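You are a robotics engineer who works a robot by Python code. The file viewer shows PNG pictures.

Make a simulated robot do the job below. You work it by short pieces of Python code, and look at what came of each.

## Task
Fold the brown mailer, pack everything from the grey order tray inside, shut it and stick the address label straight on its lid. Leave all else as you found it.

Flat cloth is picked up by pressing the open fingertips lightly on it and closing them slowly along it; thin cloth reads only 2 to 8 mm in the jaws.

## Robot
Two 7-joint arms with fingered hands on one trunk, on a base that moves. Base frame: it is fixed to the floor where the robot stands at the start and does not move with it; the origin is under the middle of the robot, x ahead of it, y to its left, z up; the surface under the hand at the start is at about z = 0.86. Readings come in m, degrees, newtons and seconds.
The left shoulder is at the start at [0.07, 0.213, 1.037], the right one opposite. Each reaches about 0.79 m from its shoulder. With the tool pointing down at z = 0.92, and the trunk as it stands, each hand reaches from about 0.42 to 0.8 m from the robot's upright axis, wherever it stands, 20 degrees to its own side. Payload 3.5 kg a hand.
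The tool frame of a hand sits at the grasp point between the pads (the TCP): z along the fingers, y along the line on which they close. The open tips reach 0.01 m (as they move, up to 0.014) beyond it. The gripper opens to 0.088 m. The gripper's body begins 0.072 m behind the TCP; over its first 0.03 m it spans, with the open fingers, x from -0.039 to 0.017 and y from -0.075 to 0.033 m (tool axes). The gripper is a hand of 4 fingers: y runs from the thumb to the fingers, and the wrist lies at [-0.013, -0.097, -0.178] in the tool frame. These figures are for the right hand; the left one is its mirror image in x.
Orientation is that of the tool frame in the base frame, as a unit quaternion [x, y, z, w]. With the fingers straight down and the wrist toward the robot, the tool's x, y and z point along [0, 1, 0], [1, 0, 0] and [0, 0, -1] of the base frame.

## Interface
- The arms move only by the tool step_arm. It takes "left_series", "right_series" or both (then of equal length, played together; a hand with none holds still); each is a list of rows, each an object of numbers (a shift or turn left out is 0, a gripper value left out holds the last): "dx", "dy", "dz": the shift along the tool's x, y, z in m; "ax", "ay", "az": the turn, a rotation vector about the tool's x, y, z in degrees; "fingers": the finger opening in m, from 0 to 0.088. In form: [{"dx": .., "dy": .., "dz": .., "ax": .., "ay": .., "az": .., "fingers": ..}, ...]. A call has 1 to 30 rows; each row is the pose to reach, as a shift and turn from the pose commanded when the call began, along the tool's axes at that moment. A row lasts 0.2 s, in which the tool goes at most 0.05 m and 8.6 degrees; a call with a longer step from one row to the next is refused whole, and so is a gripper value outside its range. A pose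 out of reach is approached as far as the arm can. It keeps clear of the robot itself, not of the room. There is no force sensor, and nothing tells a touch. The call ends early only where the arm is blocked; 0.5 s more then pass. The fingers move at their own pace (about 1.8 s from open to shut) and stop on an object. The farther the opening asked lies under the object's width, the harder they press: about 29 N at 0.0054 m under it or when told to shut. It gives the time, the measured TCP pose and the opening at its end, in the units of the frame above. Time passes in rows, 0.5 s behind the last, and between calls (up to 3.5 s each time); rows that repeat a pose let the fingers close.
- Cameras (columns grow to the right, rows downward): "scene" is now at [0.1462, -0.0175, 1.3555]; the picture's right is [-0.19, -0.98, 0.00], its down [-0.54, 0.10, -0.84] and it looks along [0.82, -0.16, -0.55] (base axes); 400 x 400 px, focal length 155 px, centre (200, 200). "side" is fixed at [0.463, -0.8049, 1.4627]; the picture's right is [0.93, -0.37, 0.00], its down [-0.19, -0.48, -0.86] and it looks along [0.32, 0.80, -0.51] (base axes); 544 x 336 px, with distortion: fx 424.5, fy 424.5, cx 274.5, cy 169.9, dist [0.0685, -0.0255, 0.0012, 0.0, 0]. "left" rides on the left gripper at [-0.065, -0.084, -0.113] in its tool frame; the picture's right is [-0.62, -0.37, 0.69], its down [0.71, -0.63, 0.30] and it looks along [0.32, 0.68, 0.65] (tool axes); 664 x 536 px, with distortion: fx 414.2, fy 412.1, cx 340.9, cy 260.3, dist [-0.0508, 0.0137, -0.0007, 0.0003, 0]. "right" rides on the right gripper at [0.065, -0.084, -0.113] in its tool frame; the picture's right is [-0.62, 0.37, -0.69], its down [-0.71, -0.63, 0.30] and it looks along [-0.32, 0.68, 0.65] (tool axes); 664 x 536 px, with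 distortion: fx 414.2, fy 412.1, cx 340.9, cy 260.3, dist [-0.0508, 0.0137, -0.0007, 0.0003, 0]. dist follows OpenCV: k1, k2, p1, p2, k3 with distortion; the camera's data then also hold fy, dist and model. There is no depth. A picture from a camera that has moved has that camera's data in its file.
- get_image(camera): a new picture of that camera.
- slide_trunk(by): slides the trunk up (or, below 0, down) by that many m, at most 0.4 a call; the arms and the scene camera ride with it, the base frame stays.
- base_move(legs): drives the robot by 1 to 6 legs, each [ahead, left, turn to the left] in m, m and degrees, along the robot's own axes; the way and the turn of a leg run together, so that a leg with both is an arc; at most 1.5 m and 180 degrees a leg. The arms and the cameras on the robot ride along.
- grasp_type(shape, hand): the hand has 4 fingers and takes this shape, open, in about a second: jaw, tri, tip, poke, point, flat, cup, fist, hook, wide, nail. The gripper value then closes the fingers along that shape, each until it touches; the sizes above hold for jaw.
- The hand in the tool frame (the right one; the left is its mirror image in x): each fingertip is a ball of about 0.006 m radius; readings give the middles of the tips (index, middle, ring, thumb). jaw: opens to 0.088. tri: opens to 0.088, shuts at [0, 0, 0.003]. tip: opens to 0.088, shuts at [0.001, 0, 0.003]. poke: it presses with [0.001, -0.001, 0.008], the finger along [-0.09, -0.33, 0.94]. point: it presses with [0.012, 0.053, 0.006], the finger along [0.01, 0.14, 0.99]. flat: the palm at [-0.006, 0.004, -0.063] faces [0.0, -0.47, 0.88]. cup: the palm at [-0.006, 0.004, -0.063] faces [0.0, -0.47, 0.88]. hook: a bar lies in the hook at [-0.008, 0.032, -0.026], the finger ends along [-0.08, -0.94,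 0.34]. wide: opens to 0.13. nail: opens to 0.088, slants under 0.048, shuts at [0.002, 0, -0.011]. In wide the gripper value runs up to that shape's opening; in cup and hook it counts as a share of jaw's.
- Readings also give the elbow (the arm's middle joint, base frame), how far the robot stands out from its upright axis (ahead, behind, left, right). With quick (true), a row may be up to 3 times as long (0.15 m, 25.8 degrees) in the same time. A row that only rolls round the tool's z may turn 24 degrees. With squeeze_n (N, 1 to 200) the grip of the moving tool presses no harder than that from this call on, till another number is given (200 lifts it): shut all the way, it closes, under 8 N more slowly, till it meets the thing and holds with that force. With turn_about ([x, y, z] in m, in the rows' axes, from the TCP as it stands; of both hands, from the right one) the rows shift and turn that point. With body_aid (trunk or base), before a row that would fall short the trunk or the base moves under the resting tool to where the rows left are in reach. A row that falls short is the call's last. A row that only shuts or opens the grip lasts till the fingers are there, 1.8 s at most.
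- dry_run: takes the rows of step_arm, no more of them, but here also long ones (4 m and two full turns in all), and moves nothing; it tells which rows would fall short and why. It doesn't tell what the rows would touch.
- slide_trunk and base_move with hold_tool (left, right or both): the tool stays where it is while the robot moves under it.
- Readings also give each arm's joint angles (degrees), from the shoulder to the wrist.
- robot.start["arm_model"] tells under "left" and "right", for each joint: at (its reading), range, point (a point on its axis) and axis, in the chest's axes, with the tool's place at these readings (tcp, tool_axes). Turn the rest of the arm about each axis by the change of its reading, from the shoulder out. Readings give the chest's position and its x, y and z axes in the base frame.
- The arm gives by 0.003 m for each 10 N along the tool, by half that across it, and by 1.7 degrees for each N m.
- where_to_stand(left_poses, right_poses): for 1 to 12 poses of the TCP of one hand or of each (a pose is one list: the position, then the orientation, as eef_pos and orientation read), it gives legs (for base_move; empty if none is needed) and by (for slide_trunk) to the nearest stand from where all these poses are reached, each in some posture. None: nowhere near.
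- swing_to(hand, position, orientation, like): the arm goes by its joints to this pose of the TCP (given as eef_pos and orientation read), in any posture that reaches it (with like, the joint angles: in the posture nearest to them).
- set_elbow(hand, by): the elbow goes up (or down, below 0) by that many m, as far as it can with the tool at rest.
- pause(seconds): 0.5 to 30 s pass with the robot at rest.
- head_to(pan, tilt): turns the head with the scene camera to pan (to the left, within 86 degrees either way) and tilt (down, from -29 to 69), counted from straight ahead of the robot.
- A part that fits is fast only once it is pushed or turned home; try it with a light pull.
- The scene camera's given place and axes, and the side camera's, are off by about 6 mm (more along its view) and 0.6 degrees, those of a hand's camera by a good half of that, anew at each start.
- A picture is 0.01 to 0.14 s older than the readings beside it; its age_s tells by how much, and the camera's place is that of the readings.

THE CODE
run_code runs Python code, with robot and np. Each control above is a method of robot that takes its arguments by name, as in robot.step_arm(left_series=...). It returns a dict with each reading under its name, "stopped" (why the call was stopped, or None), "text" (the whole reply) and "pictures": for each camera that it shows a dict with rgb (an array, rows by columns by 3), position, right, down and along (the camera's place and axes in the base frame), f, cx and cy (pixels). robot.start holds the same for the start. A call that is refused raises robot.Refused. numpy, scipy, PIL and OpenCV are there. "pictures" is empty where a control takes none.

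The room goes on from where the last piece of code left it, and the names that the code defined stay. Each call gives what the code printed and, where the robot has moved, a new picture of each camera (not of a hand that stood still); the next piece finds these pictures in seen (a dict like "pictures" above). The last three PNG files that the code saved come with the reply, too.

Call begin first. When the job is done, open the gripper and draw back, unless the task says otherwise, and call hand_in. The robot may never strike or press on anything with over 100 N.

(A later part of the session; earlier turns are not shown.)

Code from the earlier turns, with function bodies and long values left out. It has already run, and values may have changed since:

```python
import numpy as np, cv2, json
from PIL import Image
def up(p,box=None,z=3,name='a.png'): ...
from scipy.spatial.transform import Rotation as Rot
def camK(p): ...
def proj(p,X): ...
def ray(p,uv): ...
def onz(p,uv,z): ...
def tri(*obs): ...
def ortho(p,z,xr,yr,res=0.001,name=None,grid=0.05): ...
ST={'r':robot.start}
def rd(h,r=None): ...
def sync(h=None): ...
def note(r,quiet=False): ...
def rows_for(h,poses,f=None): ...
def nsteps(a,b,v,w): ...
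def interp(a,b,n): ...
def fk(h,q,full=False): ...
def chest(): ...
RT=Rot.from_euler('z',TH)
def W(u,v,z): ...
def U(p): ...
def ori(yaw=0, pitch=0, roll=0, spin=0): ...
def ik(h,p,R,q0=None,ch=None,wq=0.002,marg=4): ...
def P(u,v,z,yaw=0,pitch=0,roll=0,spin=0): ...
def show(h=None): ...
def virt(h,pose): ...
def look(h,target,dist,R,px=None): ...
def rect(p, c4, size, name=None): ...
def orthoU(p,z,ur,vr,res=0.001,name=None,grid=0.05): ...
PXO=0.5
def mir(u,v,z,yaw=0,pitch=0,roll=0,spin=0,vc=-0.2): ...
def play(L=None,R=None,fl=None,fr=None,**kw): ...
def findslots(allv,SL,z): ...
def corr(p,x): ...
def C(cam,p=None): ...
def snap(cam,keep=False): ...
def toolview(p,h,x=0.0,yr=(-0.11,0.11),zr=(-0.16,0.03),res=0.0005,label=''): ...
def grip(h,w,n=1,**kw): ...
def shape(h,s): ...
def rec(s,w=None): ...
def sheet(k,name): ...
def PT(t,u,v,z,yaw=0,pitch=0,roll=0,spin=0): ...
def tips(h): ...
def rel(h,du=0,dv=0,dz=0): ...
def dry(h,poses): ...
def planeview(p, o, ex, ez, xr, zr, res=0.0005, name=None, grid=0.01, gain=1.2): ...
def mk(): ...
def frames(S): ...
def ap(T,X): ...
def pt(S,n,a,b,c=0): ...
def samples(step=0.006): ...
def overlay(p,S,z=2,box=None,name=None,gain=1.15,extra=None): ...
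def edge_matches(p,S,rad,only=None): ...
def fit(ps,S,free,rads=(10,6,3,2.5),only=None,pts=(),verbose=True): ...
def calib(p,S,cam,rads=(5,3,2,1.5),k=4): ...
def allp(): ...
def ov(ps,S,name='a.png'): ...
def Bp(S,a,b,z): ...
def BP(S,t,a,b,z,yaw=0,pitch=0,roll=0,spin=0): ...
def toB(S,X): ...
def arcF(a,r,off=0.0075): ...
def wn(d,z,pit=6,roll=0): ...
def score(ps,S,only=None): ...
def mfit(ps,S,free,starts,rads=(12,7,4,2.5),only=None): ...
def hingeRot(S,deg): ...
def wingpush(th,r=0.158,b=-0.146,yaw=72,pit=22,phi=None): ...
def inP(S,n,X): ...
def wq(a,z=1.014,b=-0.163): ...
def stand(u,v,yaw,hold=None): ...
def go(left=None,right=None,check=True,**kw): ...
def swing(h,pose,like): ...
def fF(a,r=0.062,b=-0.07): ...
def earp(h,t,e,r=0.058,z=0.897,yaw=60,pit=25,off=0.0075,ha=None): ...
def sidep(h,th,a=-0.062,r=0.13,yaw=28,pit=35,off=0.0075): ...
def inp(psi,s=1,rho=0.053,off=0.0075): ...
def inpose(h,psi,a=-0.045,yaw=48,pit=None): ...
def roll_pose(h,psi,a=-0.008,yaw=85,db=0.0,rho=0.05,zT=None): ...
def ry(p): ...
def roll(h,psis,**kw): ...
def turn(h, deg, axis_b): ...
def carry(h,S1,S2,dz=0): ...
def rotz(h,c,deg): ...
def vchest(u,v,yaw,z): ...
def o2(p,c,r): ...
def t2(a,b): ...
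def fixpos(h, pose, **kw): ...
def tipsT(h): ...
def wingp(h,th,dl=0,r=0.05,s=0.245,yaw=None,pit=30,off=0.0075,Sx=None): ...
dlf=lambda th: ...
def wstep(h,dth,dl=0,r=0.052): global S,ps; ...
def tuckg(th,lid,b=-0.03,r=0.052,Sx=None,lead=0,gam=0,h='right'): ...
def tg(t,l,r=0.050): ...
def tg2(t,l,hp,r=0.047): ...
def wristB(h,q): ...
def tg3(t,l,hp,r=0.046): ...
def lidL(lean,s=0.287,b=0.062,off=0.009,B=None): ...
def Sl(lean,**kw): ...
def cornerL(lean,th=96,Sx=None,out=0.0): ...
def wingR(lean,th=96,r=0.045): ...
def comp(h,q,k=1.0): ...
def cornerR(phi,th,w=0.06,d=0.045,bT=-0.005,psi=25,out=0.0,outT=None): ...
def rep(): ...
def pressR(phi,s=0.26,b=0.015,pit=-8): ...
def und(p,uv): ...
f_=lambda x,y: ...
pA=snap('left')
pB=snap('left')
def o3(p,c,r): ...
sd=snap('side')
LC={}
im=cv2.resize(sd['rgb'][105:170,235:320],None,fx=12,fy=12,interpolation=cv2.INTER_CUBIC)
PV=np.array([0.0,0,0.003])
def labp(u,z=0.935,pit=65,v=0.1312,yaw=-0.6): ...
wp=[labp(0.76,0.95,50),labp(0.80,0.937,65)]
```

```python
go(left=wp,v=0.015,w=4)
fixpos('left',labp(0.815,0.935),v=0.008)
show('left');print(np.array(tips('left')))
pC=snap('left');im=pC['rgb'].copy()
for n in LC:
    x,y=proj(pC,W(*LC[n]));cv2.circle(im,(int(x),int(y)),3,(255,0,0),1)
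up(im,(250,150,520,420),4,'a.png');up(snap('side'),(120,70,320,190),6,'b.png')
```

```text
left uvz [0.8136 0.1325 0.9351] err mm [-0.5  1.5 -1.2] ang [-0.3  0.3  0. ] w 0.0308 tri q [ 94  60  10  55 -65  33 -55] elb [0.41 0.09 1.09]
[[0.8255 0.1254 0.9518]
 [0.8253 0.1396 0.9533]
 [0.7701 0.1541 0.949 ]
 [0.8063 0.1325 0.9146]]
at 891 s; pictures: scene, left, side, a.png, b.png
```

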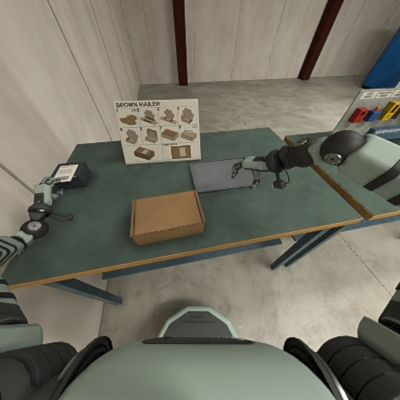

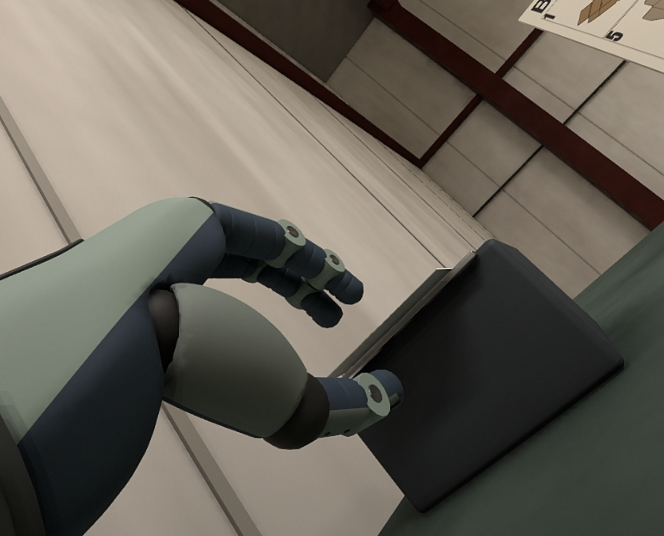

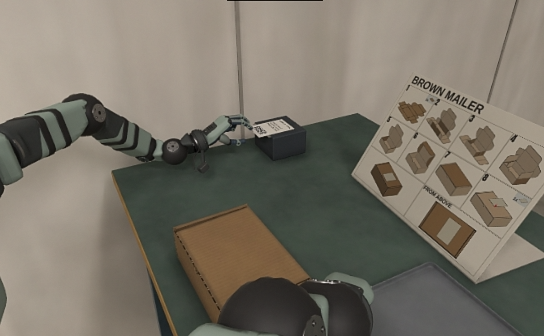

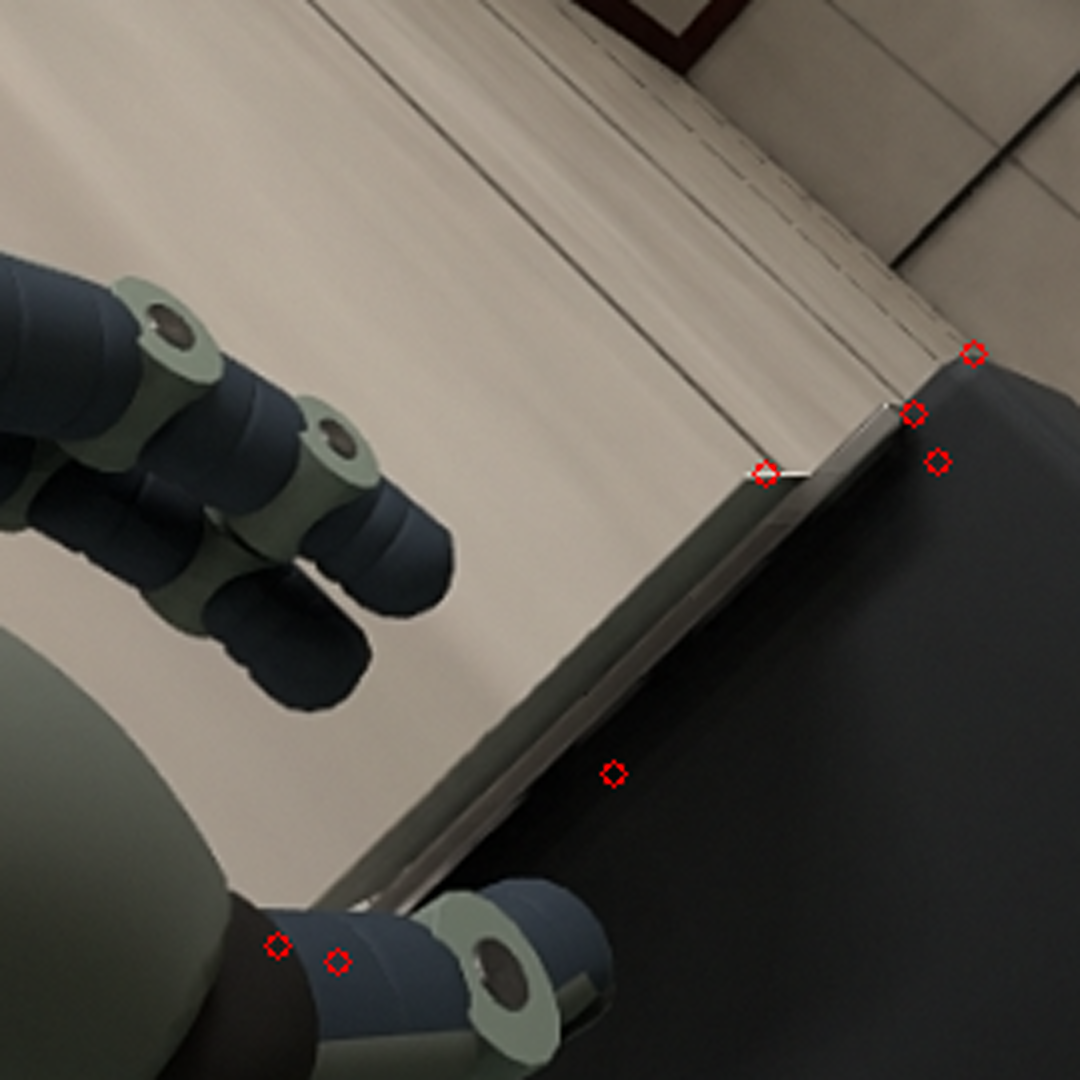

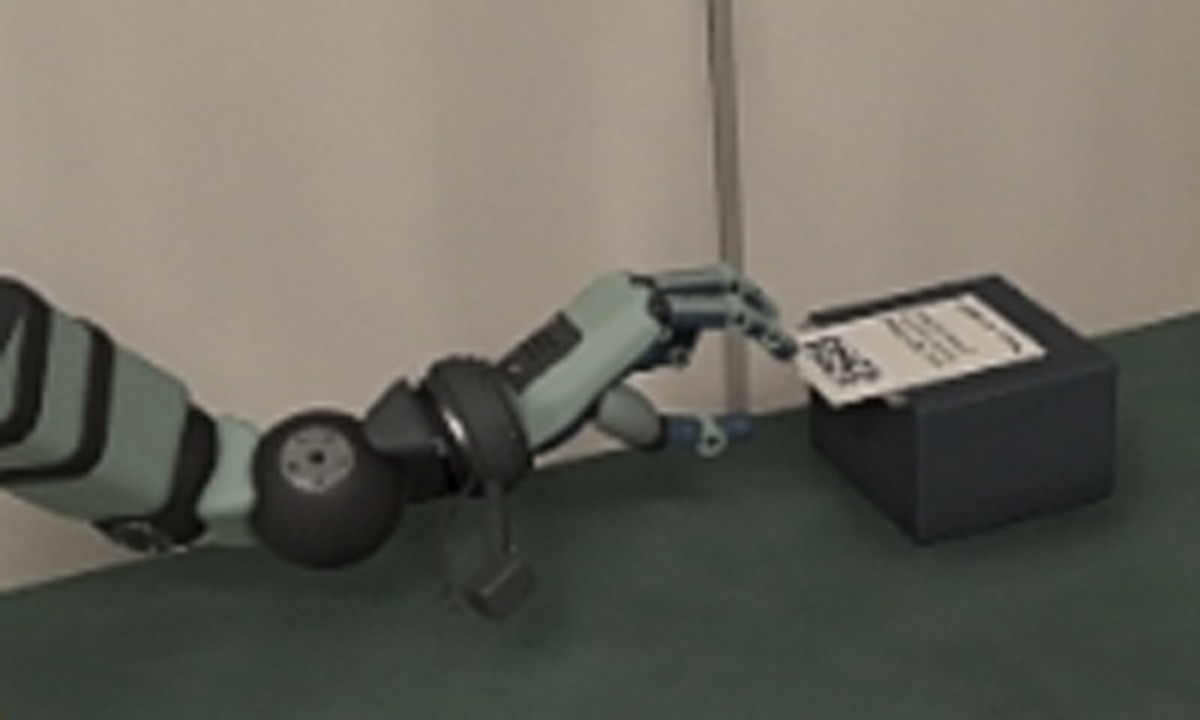

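```python
fixpos('left',labp(0.849,0.9355),v=0.006)
grip('left',0.009,squeeze_n=8)
show('left');print(np.array(tips('left')))
pC=snap('left');up(pC,(250,180,520,450),4,'a.png')
```

```text
left uvz [0.8459 0.1312 0.9339] err mm [-0.9  1.5 -2.9] ang [-0.3  0.3  0. ] w 0.0081 tri q [ 87  56  14  43 -58  33 -45] elb [0.43 0.07 1.07]
[[0.8542 0.124  0.9413]
 [0.8537 0.1382 0.9426]
 [0.8024 0.1528 0.9478]
 [0.844  0.1309 0.9225]]
at 894 s; pictures: scene, left, side, a.png
```

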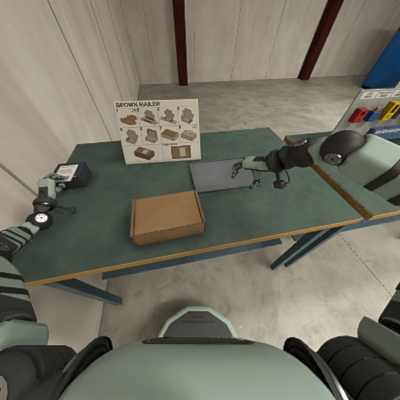

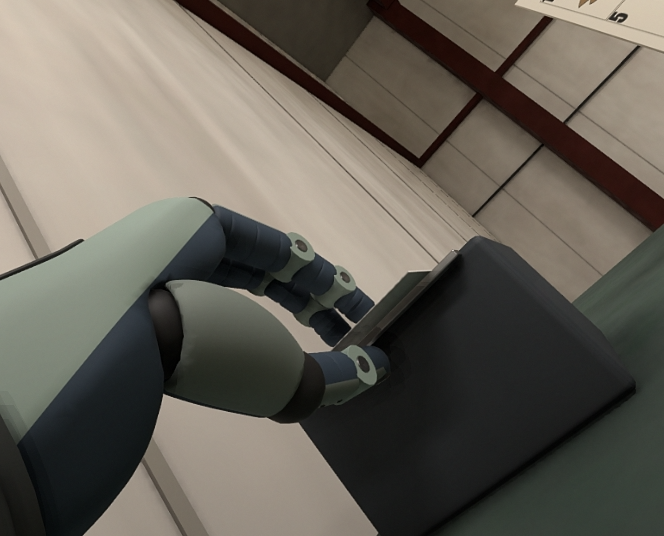

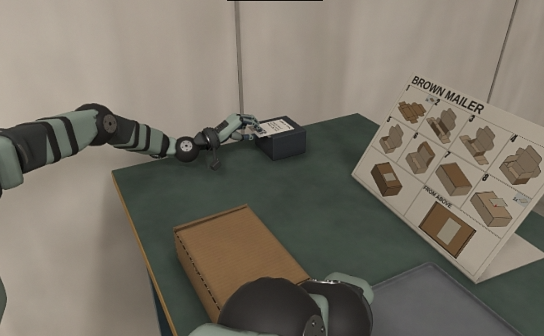

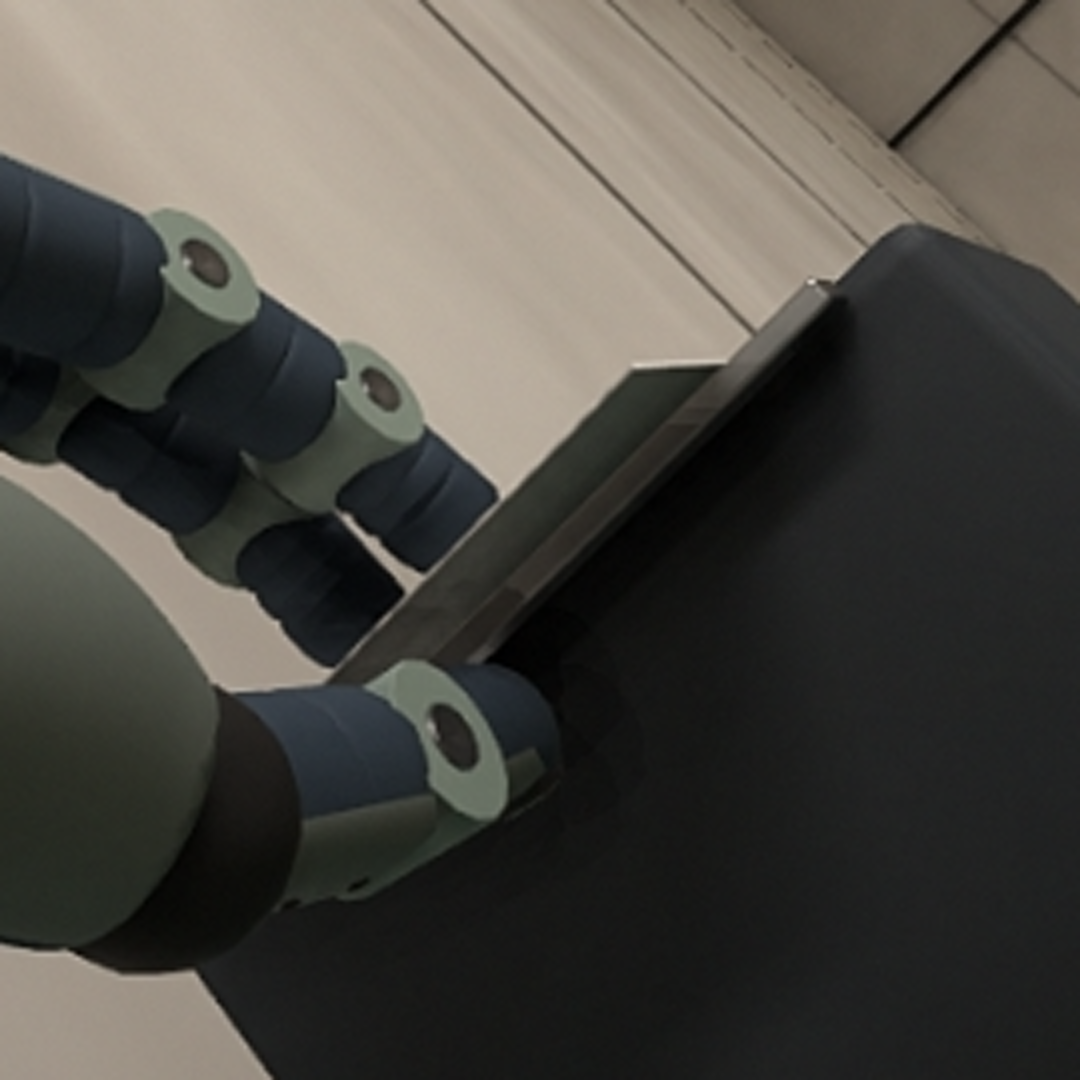

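```python
show('left'); show('right')
print(tipsT('left'))
ps=allp()
print(LC)
from PIL import Image
Image.fromarray(ps[0]['rgb']).save('l.png')
Image.fromarray(ps[2]['rgb']).save('s.png')
Image.fromarray(ps[3]['rgb']).resize((800,800)).save('c.png')
```

```text
left uvz [0.8459 0.1312 0.9339] err mm [-0.9  1.5 -2.9] ang [-0.3  0.3  0. ] w 0.0081 tri q [ 87  56  14  43 -58  33 -45] elb [0.43 0.07 1.07]
right uvz [ 0.5979 -0.5819  1.0288] err mm [-0.9  0.7 -0.7] ang [-0.1  0.2 -0.1] w 0.0581 jaw q [122  51  70 100  43 -18 -79] elb [ 0.25 -0.79  1.21]
[[-0.0071  0.0102  0.0044]
 [ 0.007   0.0112  0.0033]
 [ 0.0211 -0.006  -0.0455]
 [-0.0002 -0.0111  0.0031]]
{'FL': array([0.8372, 0.1695, 0.9352]), 'FR': array([0.8381, 0.0929, 0.9344]), 'BL': array([0.9527, 0.1684, 0.9357]), 'BR': array([0.9516, 0.0915, 0.9357]), 'barL': array([0.8655, 0.1822, 0.9332]), 'barR': array([0.8661, 0.081 , 0.9323]), 'dispFR': array([0.8699, 0.0723, 0.9329])}
at 894 s; pictures: l.png, s.png, c.png
```

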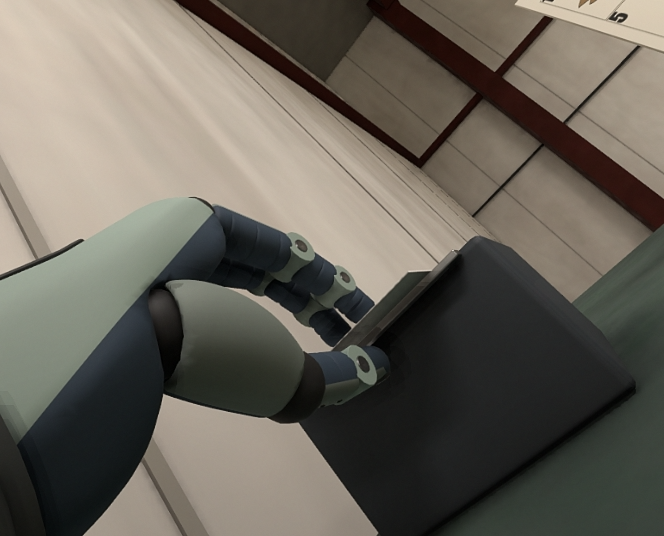

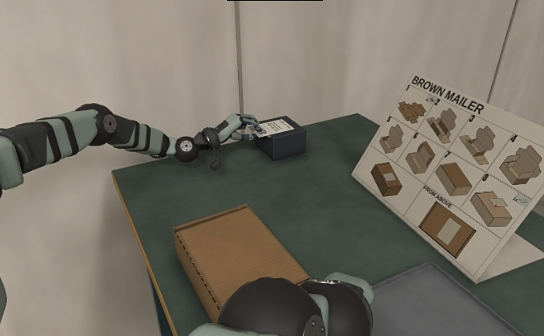

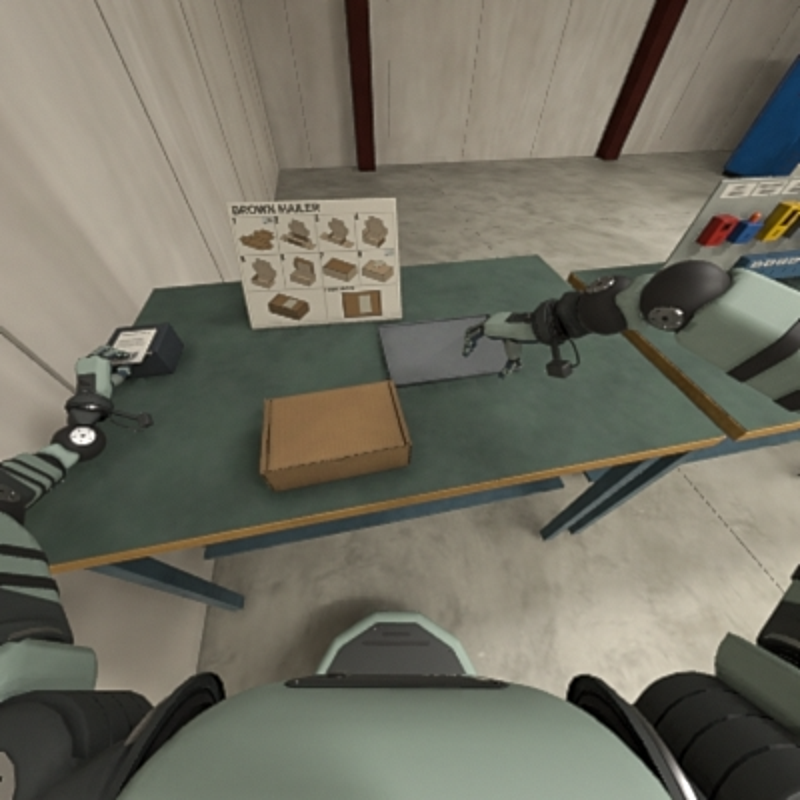

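```python
print(tips('left'))
go(left=labp(0.851,0.938,v=0.1302),v=0.02)
show('left');print(tips('left'))
p=snap('left');up(p,(270,200,500,420),4,'a.png')
p=snap('side');up(p,(200,90,330,180),7,'b.png')
```

```text
[[0.8542 0.124  0.9413]
 [0.8537 0.1382 0.9426]
 [0.8024 0.1528 0.9478]
 [0.844  0.1309 0.9225]]
left uvz [0.8475 0.1296 0.9371] err mm [-0.8 -0.6 -2.2] ang [-0.3  0.3  0. ] w 0.0078 tri q [ 87  55  14  43 -57  32 -44] elb [0.43 0.07 1.07]
[[0.8558 0.1225 0.9445]
 [0.8553 0.1366 0.9458]
 [0.804  0.1512 0.951 ]
 [0.8456 0.1293 0.9257]]
at 894 s; pictures: scene, side, a.png, b.png
```

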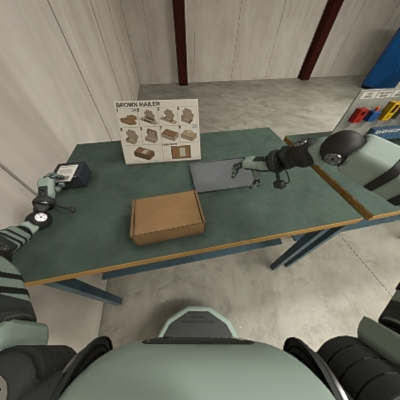

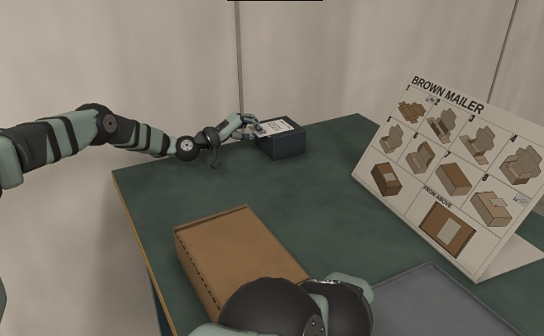

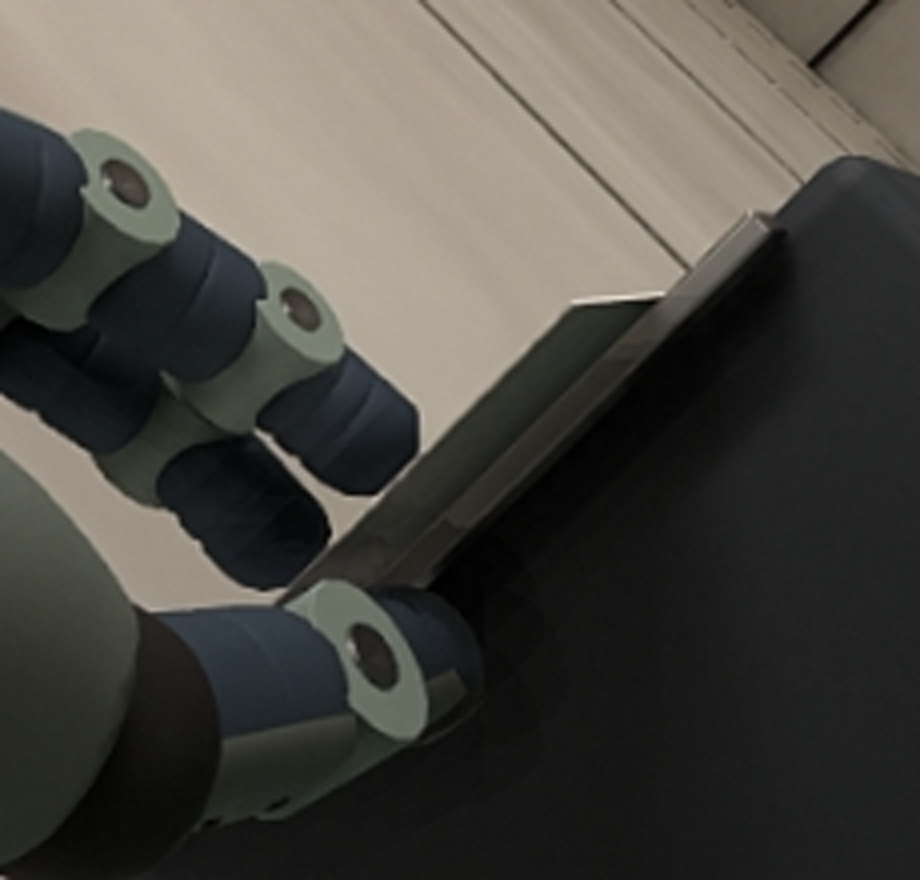

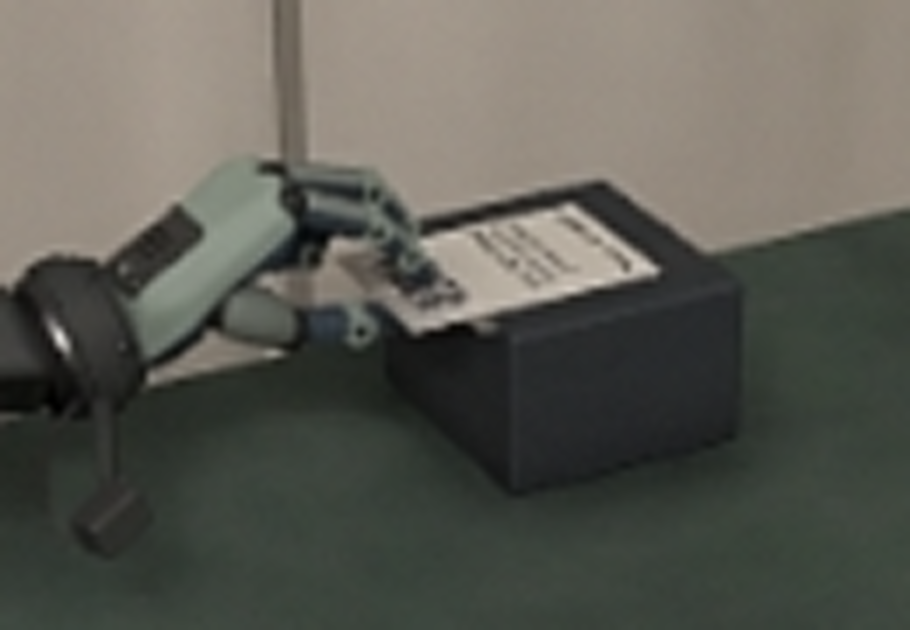

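```python
grip('left',0.0,squeeze_n=8)
note(robot.pause(seconds=0.6))
show('left');print(tips('left'));print(tipsT('left'))
p=snap('left');up(p,(270,200,500,420),4,'a.png')
p=snap('side');up(p,(200,90,330,180),7,'b.png')
```

```text
left uvz [0.8475 0.1296 0.9375] err mm [-0.8 -0.6 -1.8] ang [-0.3  0.1  0. ] w 0.0 tri q [ 87  55  14  42 -57  32 -44] elb [0.43 0.07 1.07]
[[0.8528 0.1227 0.9386]
 [0.8522 0.1373 0.9414]
 [0.799  0.1511 0.9535]
 [0.8464 0.1301 0.9314]]
[[-0.0068  0.0032  0.0044]
 [ 0.0077  0.0055  0.0025]
 [ 0.0209 -0.0061 -0.0509]
 [ 0.0005 -0.006   0.0016]]
at 896 s; pictures: scene, left, side, a.png, b.png
```

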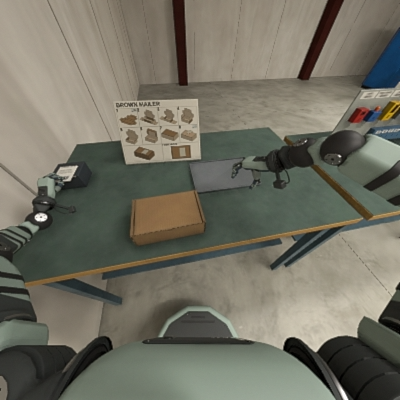

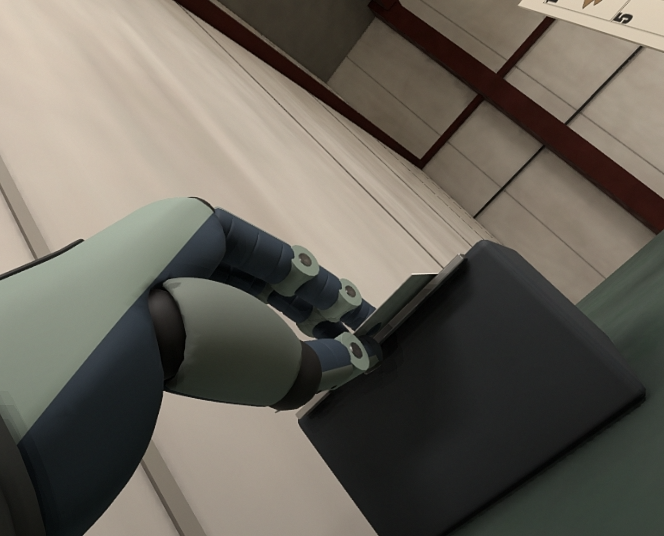

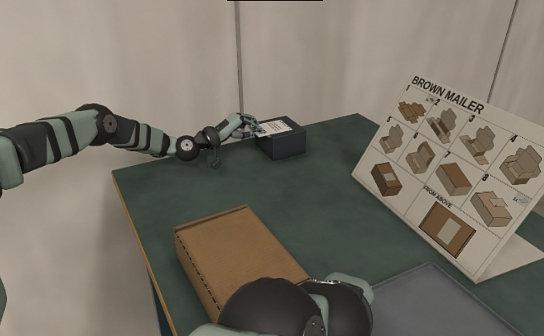

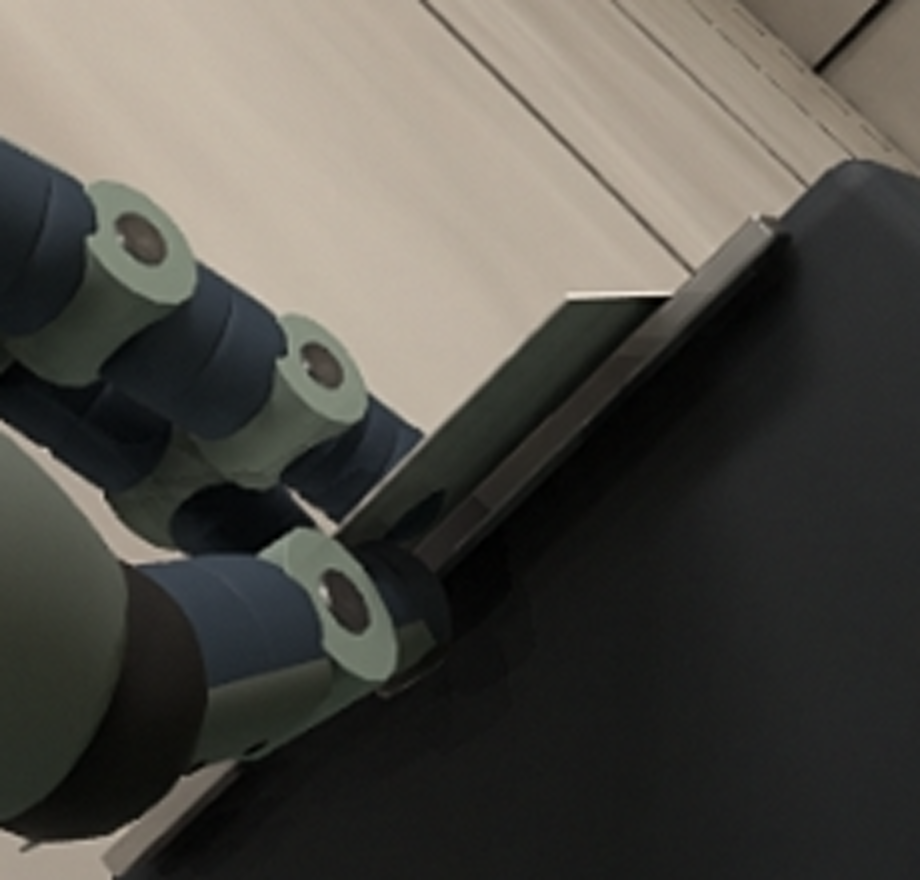

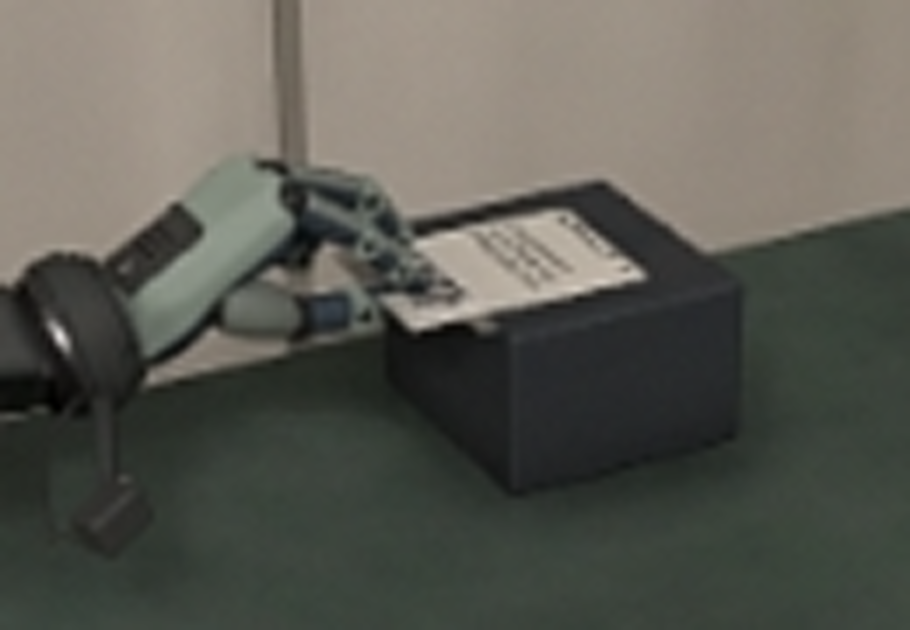

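```python
go(left=labp(0.848,0.950,69,v=0.1302),v=0.02,w=8)
show('left');print(tipsT('left'))
p=snap('left');up(p,(270,150,550,420),3,'a.png')
p=snap('side');up(p,(200,90,330,180),7,'b.png')
```

```text
left uvz [0.8442 0.131  0.9494] err mm [-1.   0.8 -1.7] ang [-0.3 -0.1  0.1] w 0.0 tri q [ 85  55  15  41 -61  36 -45] elb [0.43 0.07 1.07]
[[-0.0068  0.0032  0.0044]
 [ 0.0077  0.0055  0.0025]
 [ 0.0202 -0.0049 -0.0555]
 [ 0.0002 -0.0052  0.0017]]
at 896 s; pictures: scene, left, side, a.png, b.png
```

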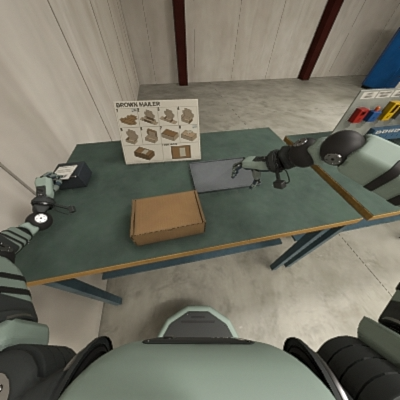

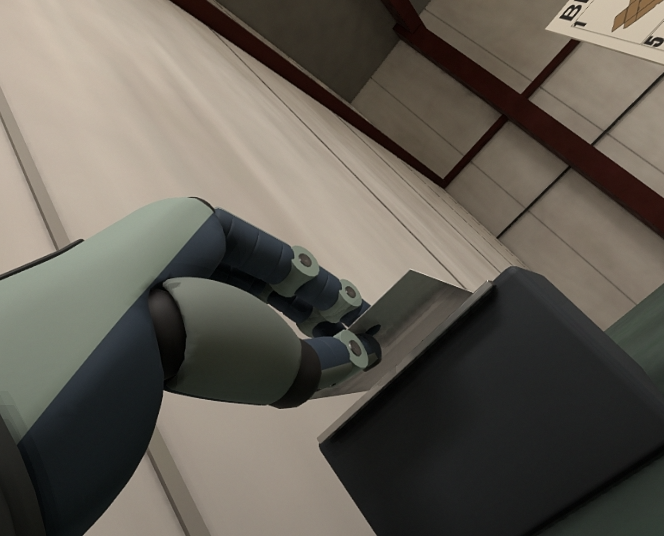

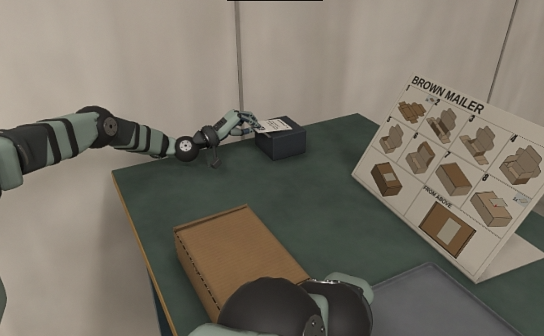

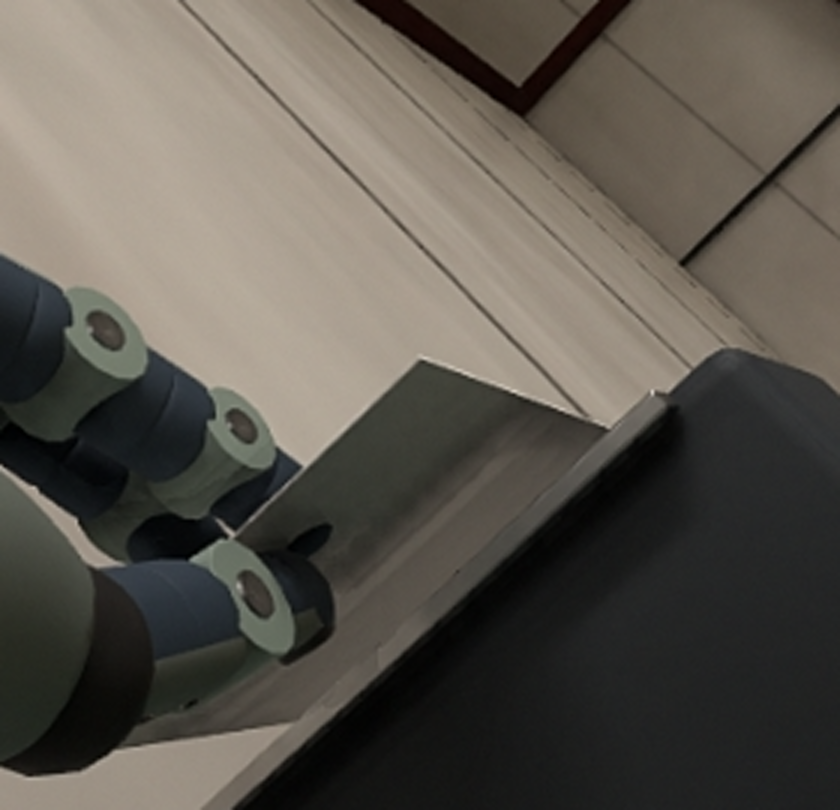

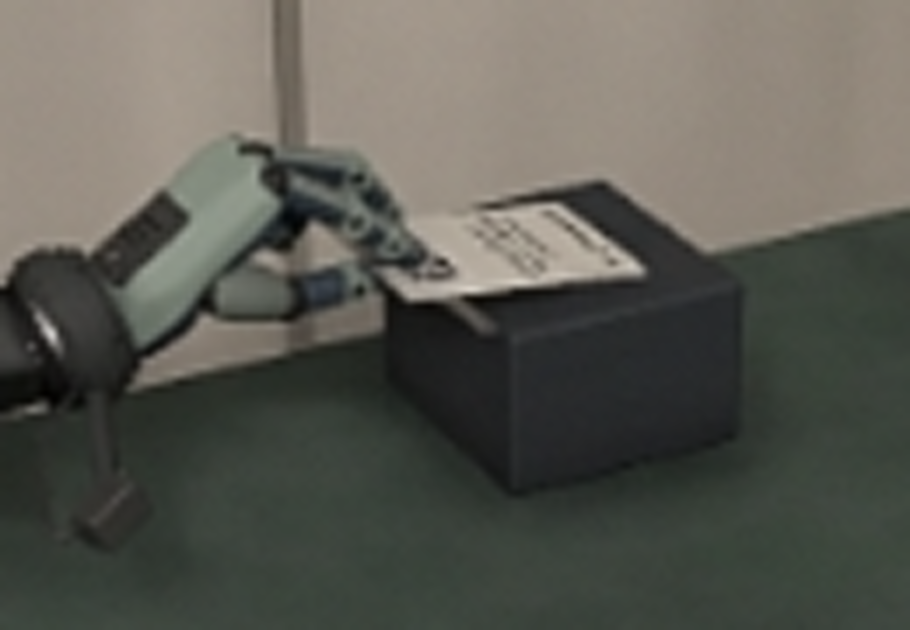

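```python
go(left=[labp(0.842,0.975,76,v=0.1302),labp(0.82,1.0,80,v=0.1302)],v=0.03,w=10)
show('left');print(tipsT('left'))
p=snap('left');up(p,(270,100,664,460),2,'a.png')
p=snap('side');up(p,(190,70,330,180),7,'b.png')
```

```text
left uvz [0.8163 0.1292 0.998 ] err mm [-0.8 -1.  -2.5] ang [ 0.  -0.1  0.4] w 0.0 tri q [ 87  58  13  45 -75  42 -56] elb [0.42 0.08 1.07]
[[-0.0068  0.0032  0.0044]
 [ 0.0077  0.0055  0.0025]
 [ 0.0209 -0.0037 -0.0552]
 [ 0.0002 -0.0043  0.0019]]
at 897 s; pictures: scene, left, side, a.png, b.png
```

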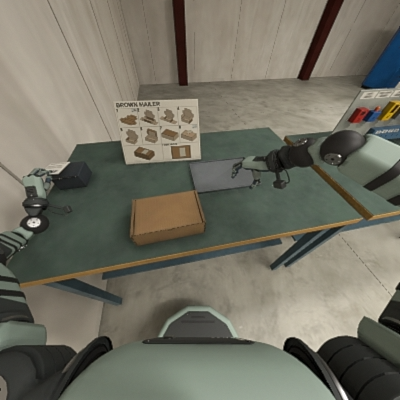

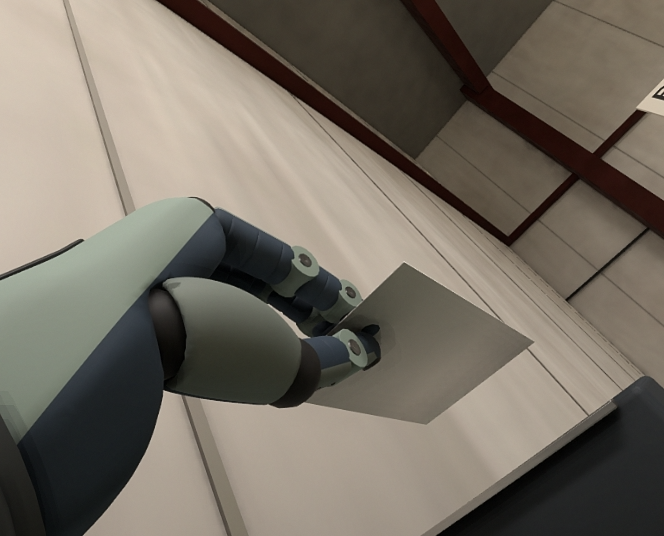

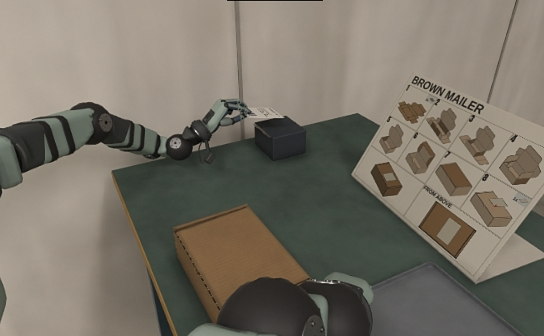

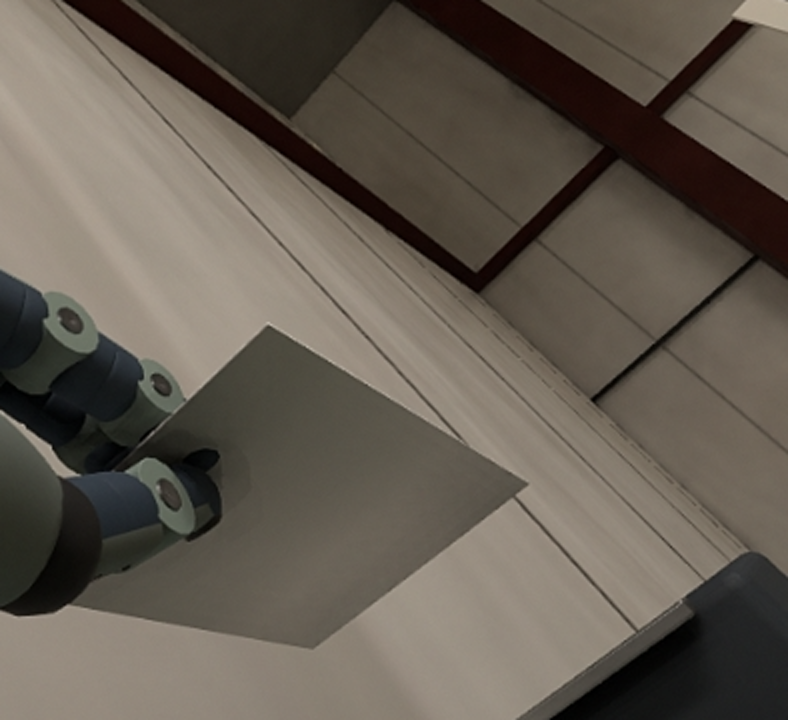

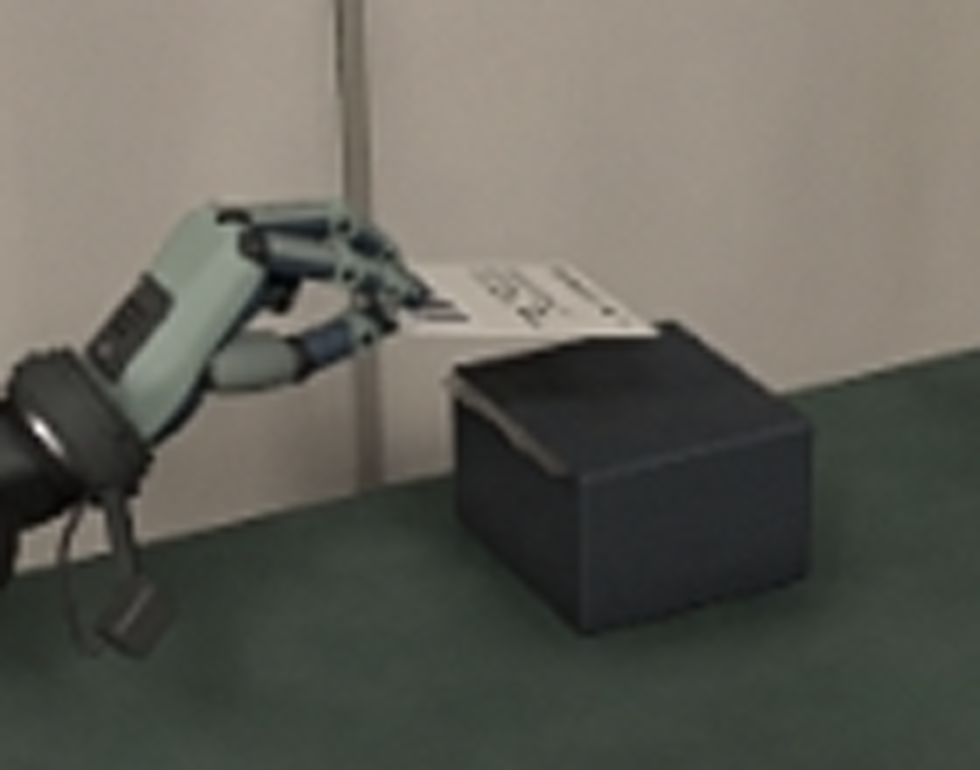

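```python
from scipy.optimize import least_squares
print(PXO)
LL,LW=0.1145,0.0767
def lcorn(x):
    # x: pos(3, base) + rotvec(3); local x = ahead (long), y = left
    R=Rot.from_rotvec(x[3:6])
    C=np.array([[-LL/2,LW/2,0],[-LL/2,-LW/2,0],[LL/2,-LW/2,0],[LL/2,LW/2,0]])
    return dict(zip(('FL','FR','BR','BL'),R.apply(C)+x[:3]))
def meas(h):
    return np.array(ST['r'][h+'_eef_pos']),Rot.from_quat(ST['r'][h+'_orientation'])
print([k for k in ST['r'].keys()])
pl=snap('left');psd=snap('side')
up(pl,(384,243,424,283),12,'a.png');up(pl,(513,322,553,362),12,'b.png');up(pl,(407,403,447,443),12,'c.png')
```

```text
0.5
['stopped', 'text', 'clock', 'left_eef_pos', 'left_orientation', 'left_gripper_width', 'left_shape', 'left_fingertips', 'left_joint angles', 'left_elbow', 'right_eef_pos', 'right_orientation', 'right_gripper_width', 'right_shape', 'right_fingertips', 'right_joint angles', 'right_elbow', "left joints allow a turn about the tool's z of", 'trunk travel left (down, up)', 'robot x, y, heading', 'stands out', 'chest position', 'chest axes', 'head pan, tilt', 'pictures']
at 897 s; pictures: a.png, b.png, c.png
```

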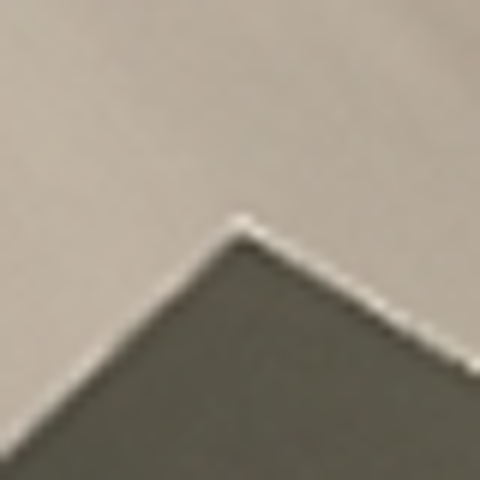

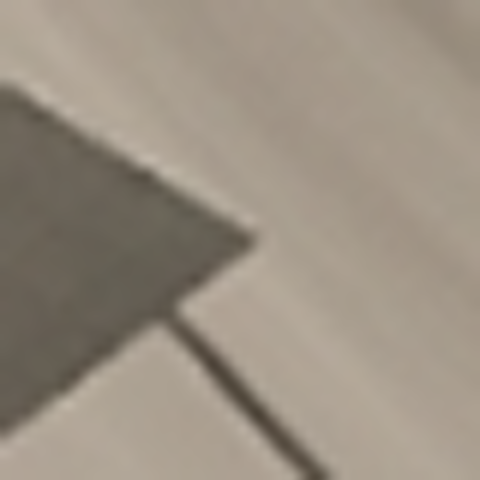

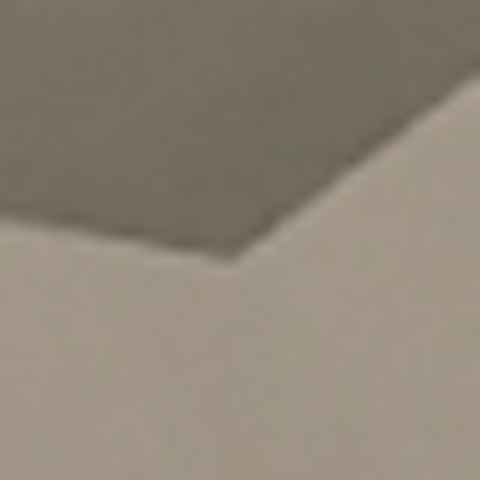

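```python
from scipy.ndimage import map_coordinates, gaussian_filter
def edgepts(p,A,B,t0,t1,n=25,rad=4):
    g=gaussian_filter(p['rgb'].astype(float).mean(2),0.6)
    ts=np.linspace(t0,t1,n);X=A[None]+(B-A)[None]*ts[:,None]
    uv=proj(p,X);d=uv[-1]-uv[0];d/=np.linalg.norm(d);nn=np.array([-d[1],d[0]])
    s=np.arange(-rad,rad+0.01,0.1);out=[]
    for q in uv:
        pts=q[None]+s[:,None]*nn[None]-PXO
        if pts.min()<1 or pts[:,0].max()>g.shape[1]-2 or pts[:,1].max()>g.shape[0]-2: continue
        val=map_coordinates(g,[pts[:,1],pts[:,0]],order=3,prefilter=False)
        gr=np.abs(np.gradient(val));k=gr.argmax()
        if 0<k<len(s)-1 and gr[k]*10>3: out.append(q+s[k]*nn)
    return np.array(out)
def lfit(x0,obs,rads=(5,3,2),size=None):
    # obs: list of (pic,[(c0,c1,t0,t1),...])
    x=x0.copy()
    for rad in rads:
        C=lcorn(x);data=[]
        for p,es in obs:
            for a,b,t0,t1 in es:
                E=edgepts(p,C[a],C[b],t0,t1,rad=rad)
                if len(E)==0: continue
                rs=[ray(p,q) for q in E]
                data.append((a,b,rs[0][0],np.array([r[1] for r in rs]),p['f']))
        def res(x):
            C=lcorn(x);o=[]
            for a,b,c,V,f in data:
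                n=np.cross(C[a]-c,C[b]-c);n/=np.linalg.norm(n);o.append(V@n*f)
            return np.concatenate(o)
        r=least_squares(res,x,loss='soft_l1',f_scale=0.3);x=r.x
    print('rms',np.sqrt(np.mean(r.fun**2)).round(2),len(r.fun))
    return x
def lshow(x):
    R=RT.inv()*Rot.from_rotvec(x[3:6]);print('centre',U(x[:3]).round(4),'ypr',R.as_euler('ZYX',degrees=True).round(2))
def lov(p,x,box,z,name):
    im=p['rgb'][box[1]:box[3],box[0]:box[2]];im=cv2.resize(im,None,fx=z,fy=z,interpolation=cv2.INTER_CUBIC).copy()
    C=lcorn(x);uv=(proj(p,np.array([C[k] for k in('FL','FR','BR','BL')]))-np.array(box[:2]))*z
    cv2.polylines(im,[uv.round().astype(np.int32)],True,(255,0,0),1);Image.fromarray(im).save(name)
pts={'FR':(384+242/12,243+230/12),'BR':(513+260/12,322+240/12),'BL':(407+232/12,403+263/12)}
x0=np.r_[W(0.86,0.13,0.99),(RT*Rot.from_euler('y',12,degrees=True)).as_rotvec()]
r=least_squares(lambda x:np.concatenate([proj(pl,lcorn(x)[k][None])[0]-np.array(v) for k,v in pts.items()]),x0);lshow(r.x)
ELC=[('FR','BR',0.05,0.95),('BR','BL',0.05,0.95),('BL','FL',0.05,0.6),('FR','FL',0.03,0.25)]
xl=lfit(r.x,[(pl,ELC)]);lshow(xl)
def intool(x,h='left'):
    p,R=meas(h);return R.inv().apply(x[:3]-p),R.inv()*Rot.from_rotvec(x[3:6])
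def fromtool(T,h='left'):
    p,R=meas(h);return np.r_[p+R.apply(T[0]),(R*T[1]).as_rotvec()]
LT=intool(xl);print(LT[0],LT[1].as_matrix().round(3))
p,R=meas('left')
for k,v in lcorn(xl).items(): print(k,U(v).round(4),R.inv().apply(v-p).round(4))
lov(pl,xl,(250,220,580,460),3,'a.png');lov(psd,xl,(220,85,310,140),10,'b.png')
```

```text
centre [0.8637 0.1324 0.9892] ypr [ 1.89 12.82  2.4 ]
rms 0.16 99
centre [0.8633 0.1324 0.9891] ypr [ 1.84 12.78  2.53]
[ 0.0033 -0.0007  0.0478] [[ 0.035  0.999 -0.036]
 [-0.05   0.037  0.998]
 [ 0.998 -0.033  0.051]]
FL [0.8066 0.1689 1.0034] [ 0.0396  0.0036 -0.0106]
FR [0.8084 0.0923 1.0001] [-0.037   0.0007 -0.008 ]
BR [0.92   0.0958 0.9748] [-0.033  -0.005   0.1063]
BL [0.9182 0.1725 0.9781] [ 0.0436 -0.0021  0.1037]
at 897 s; pictures: a.png, b.png
```

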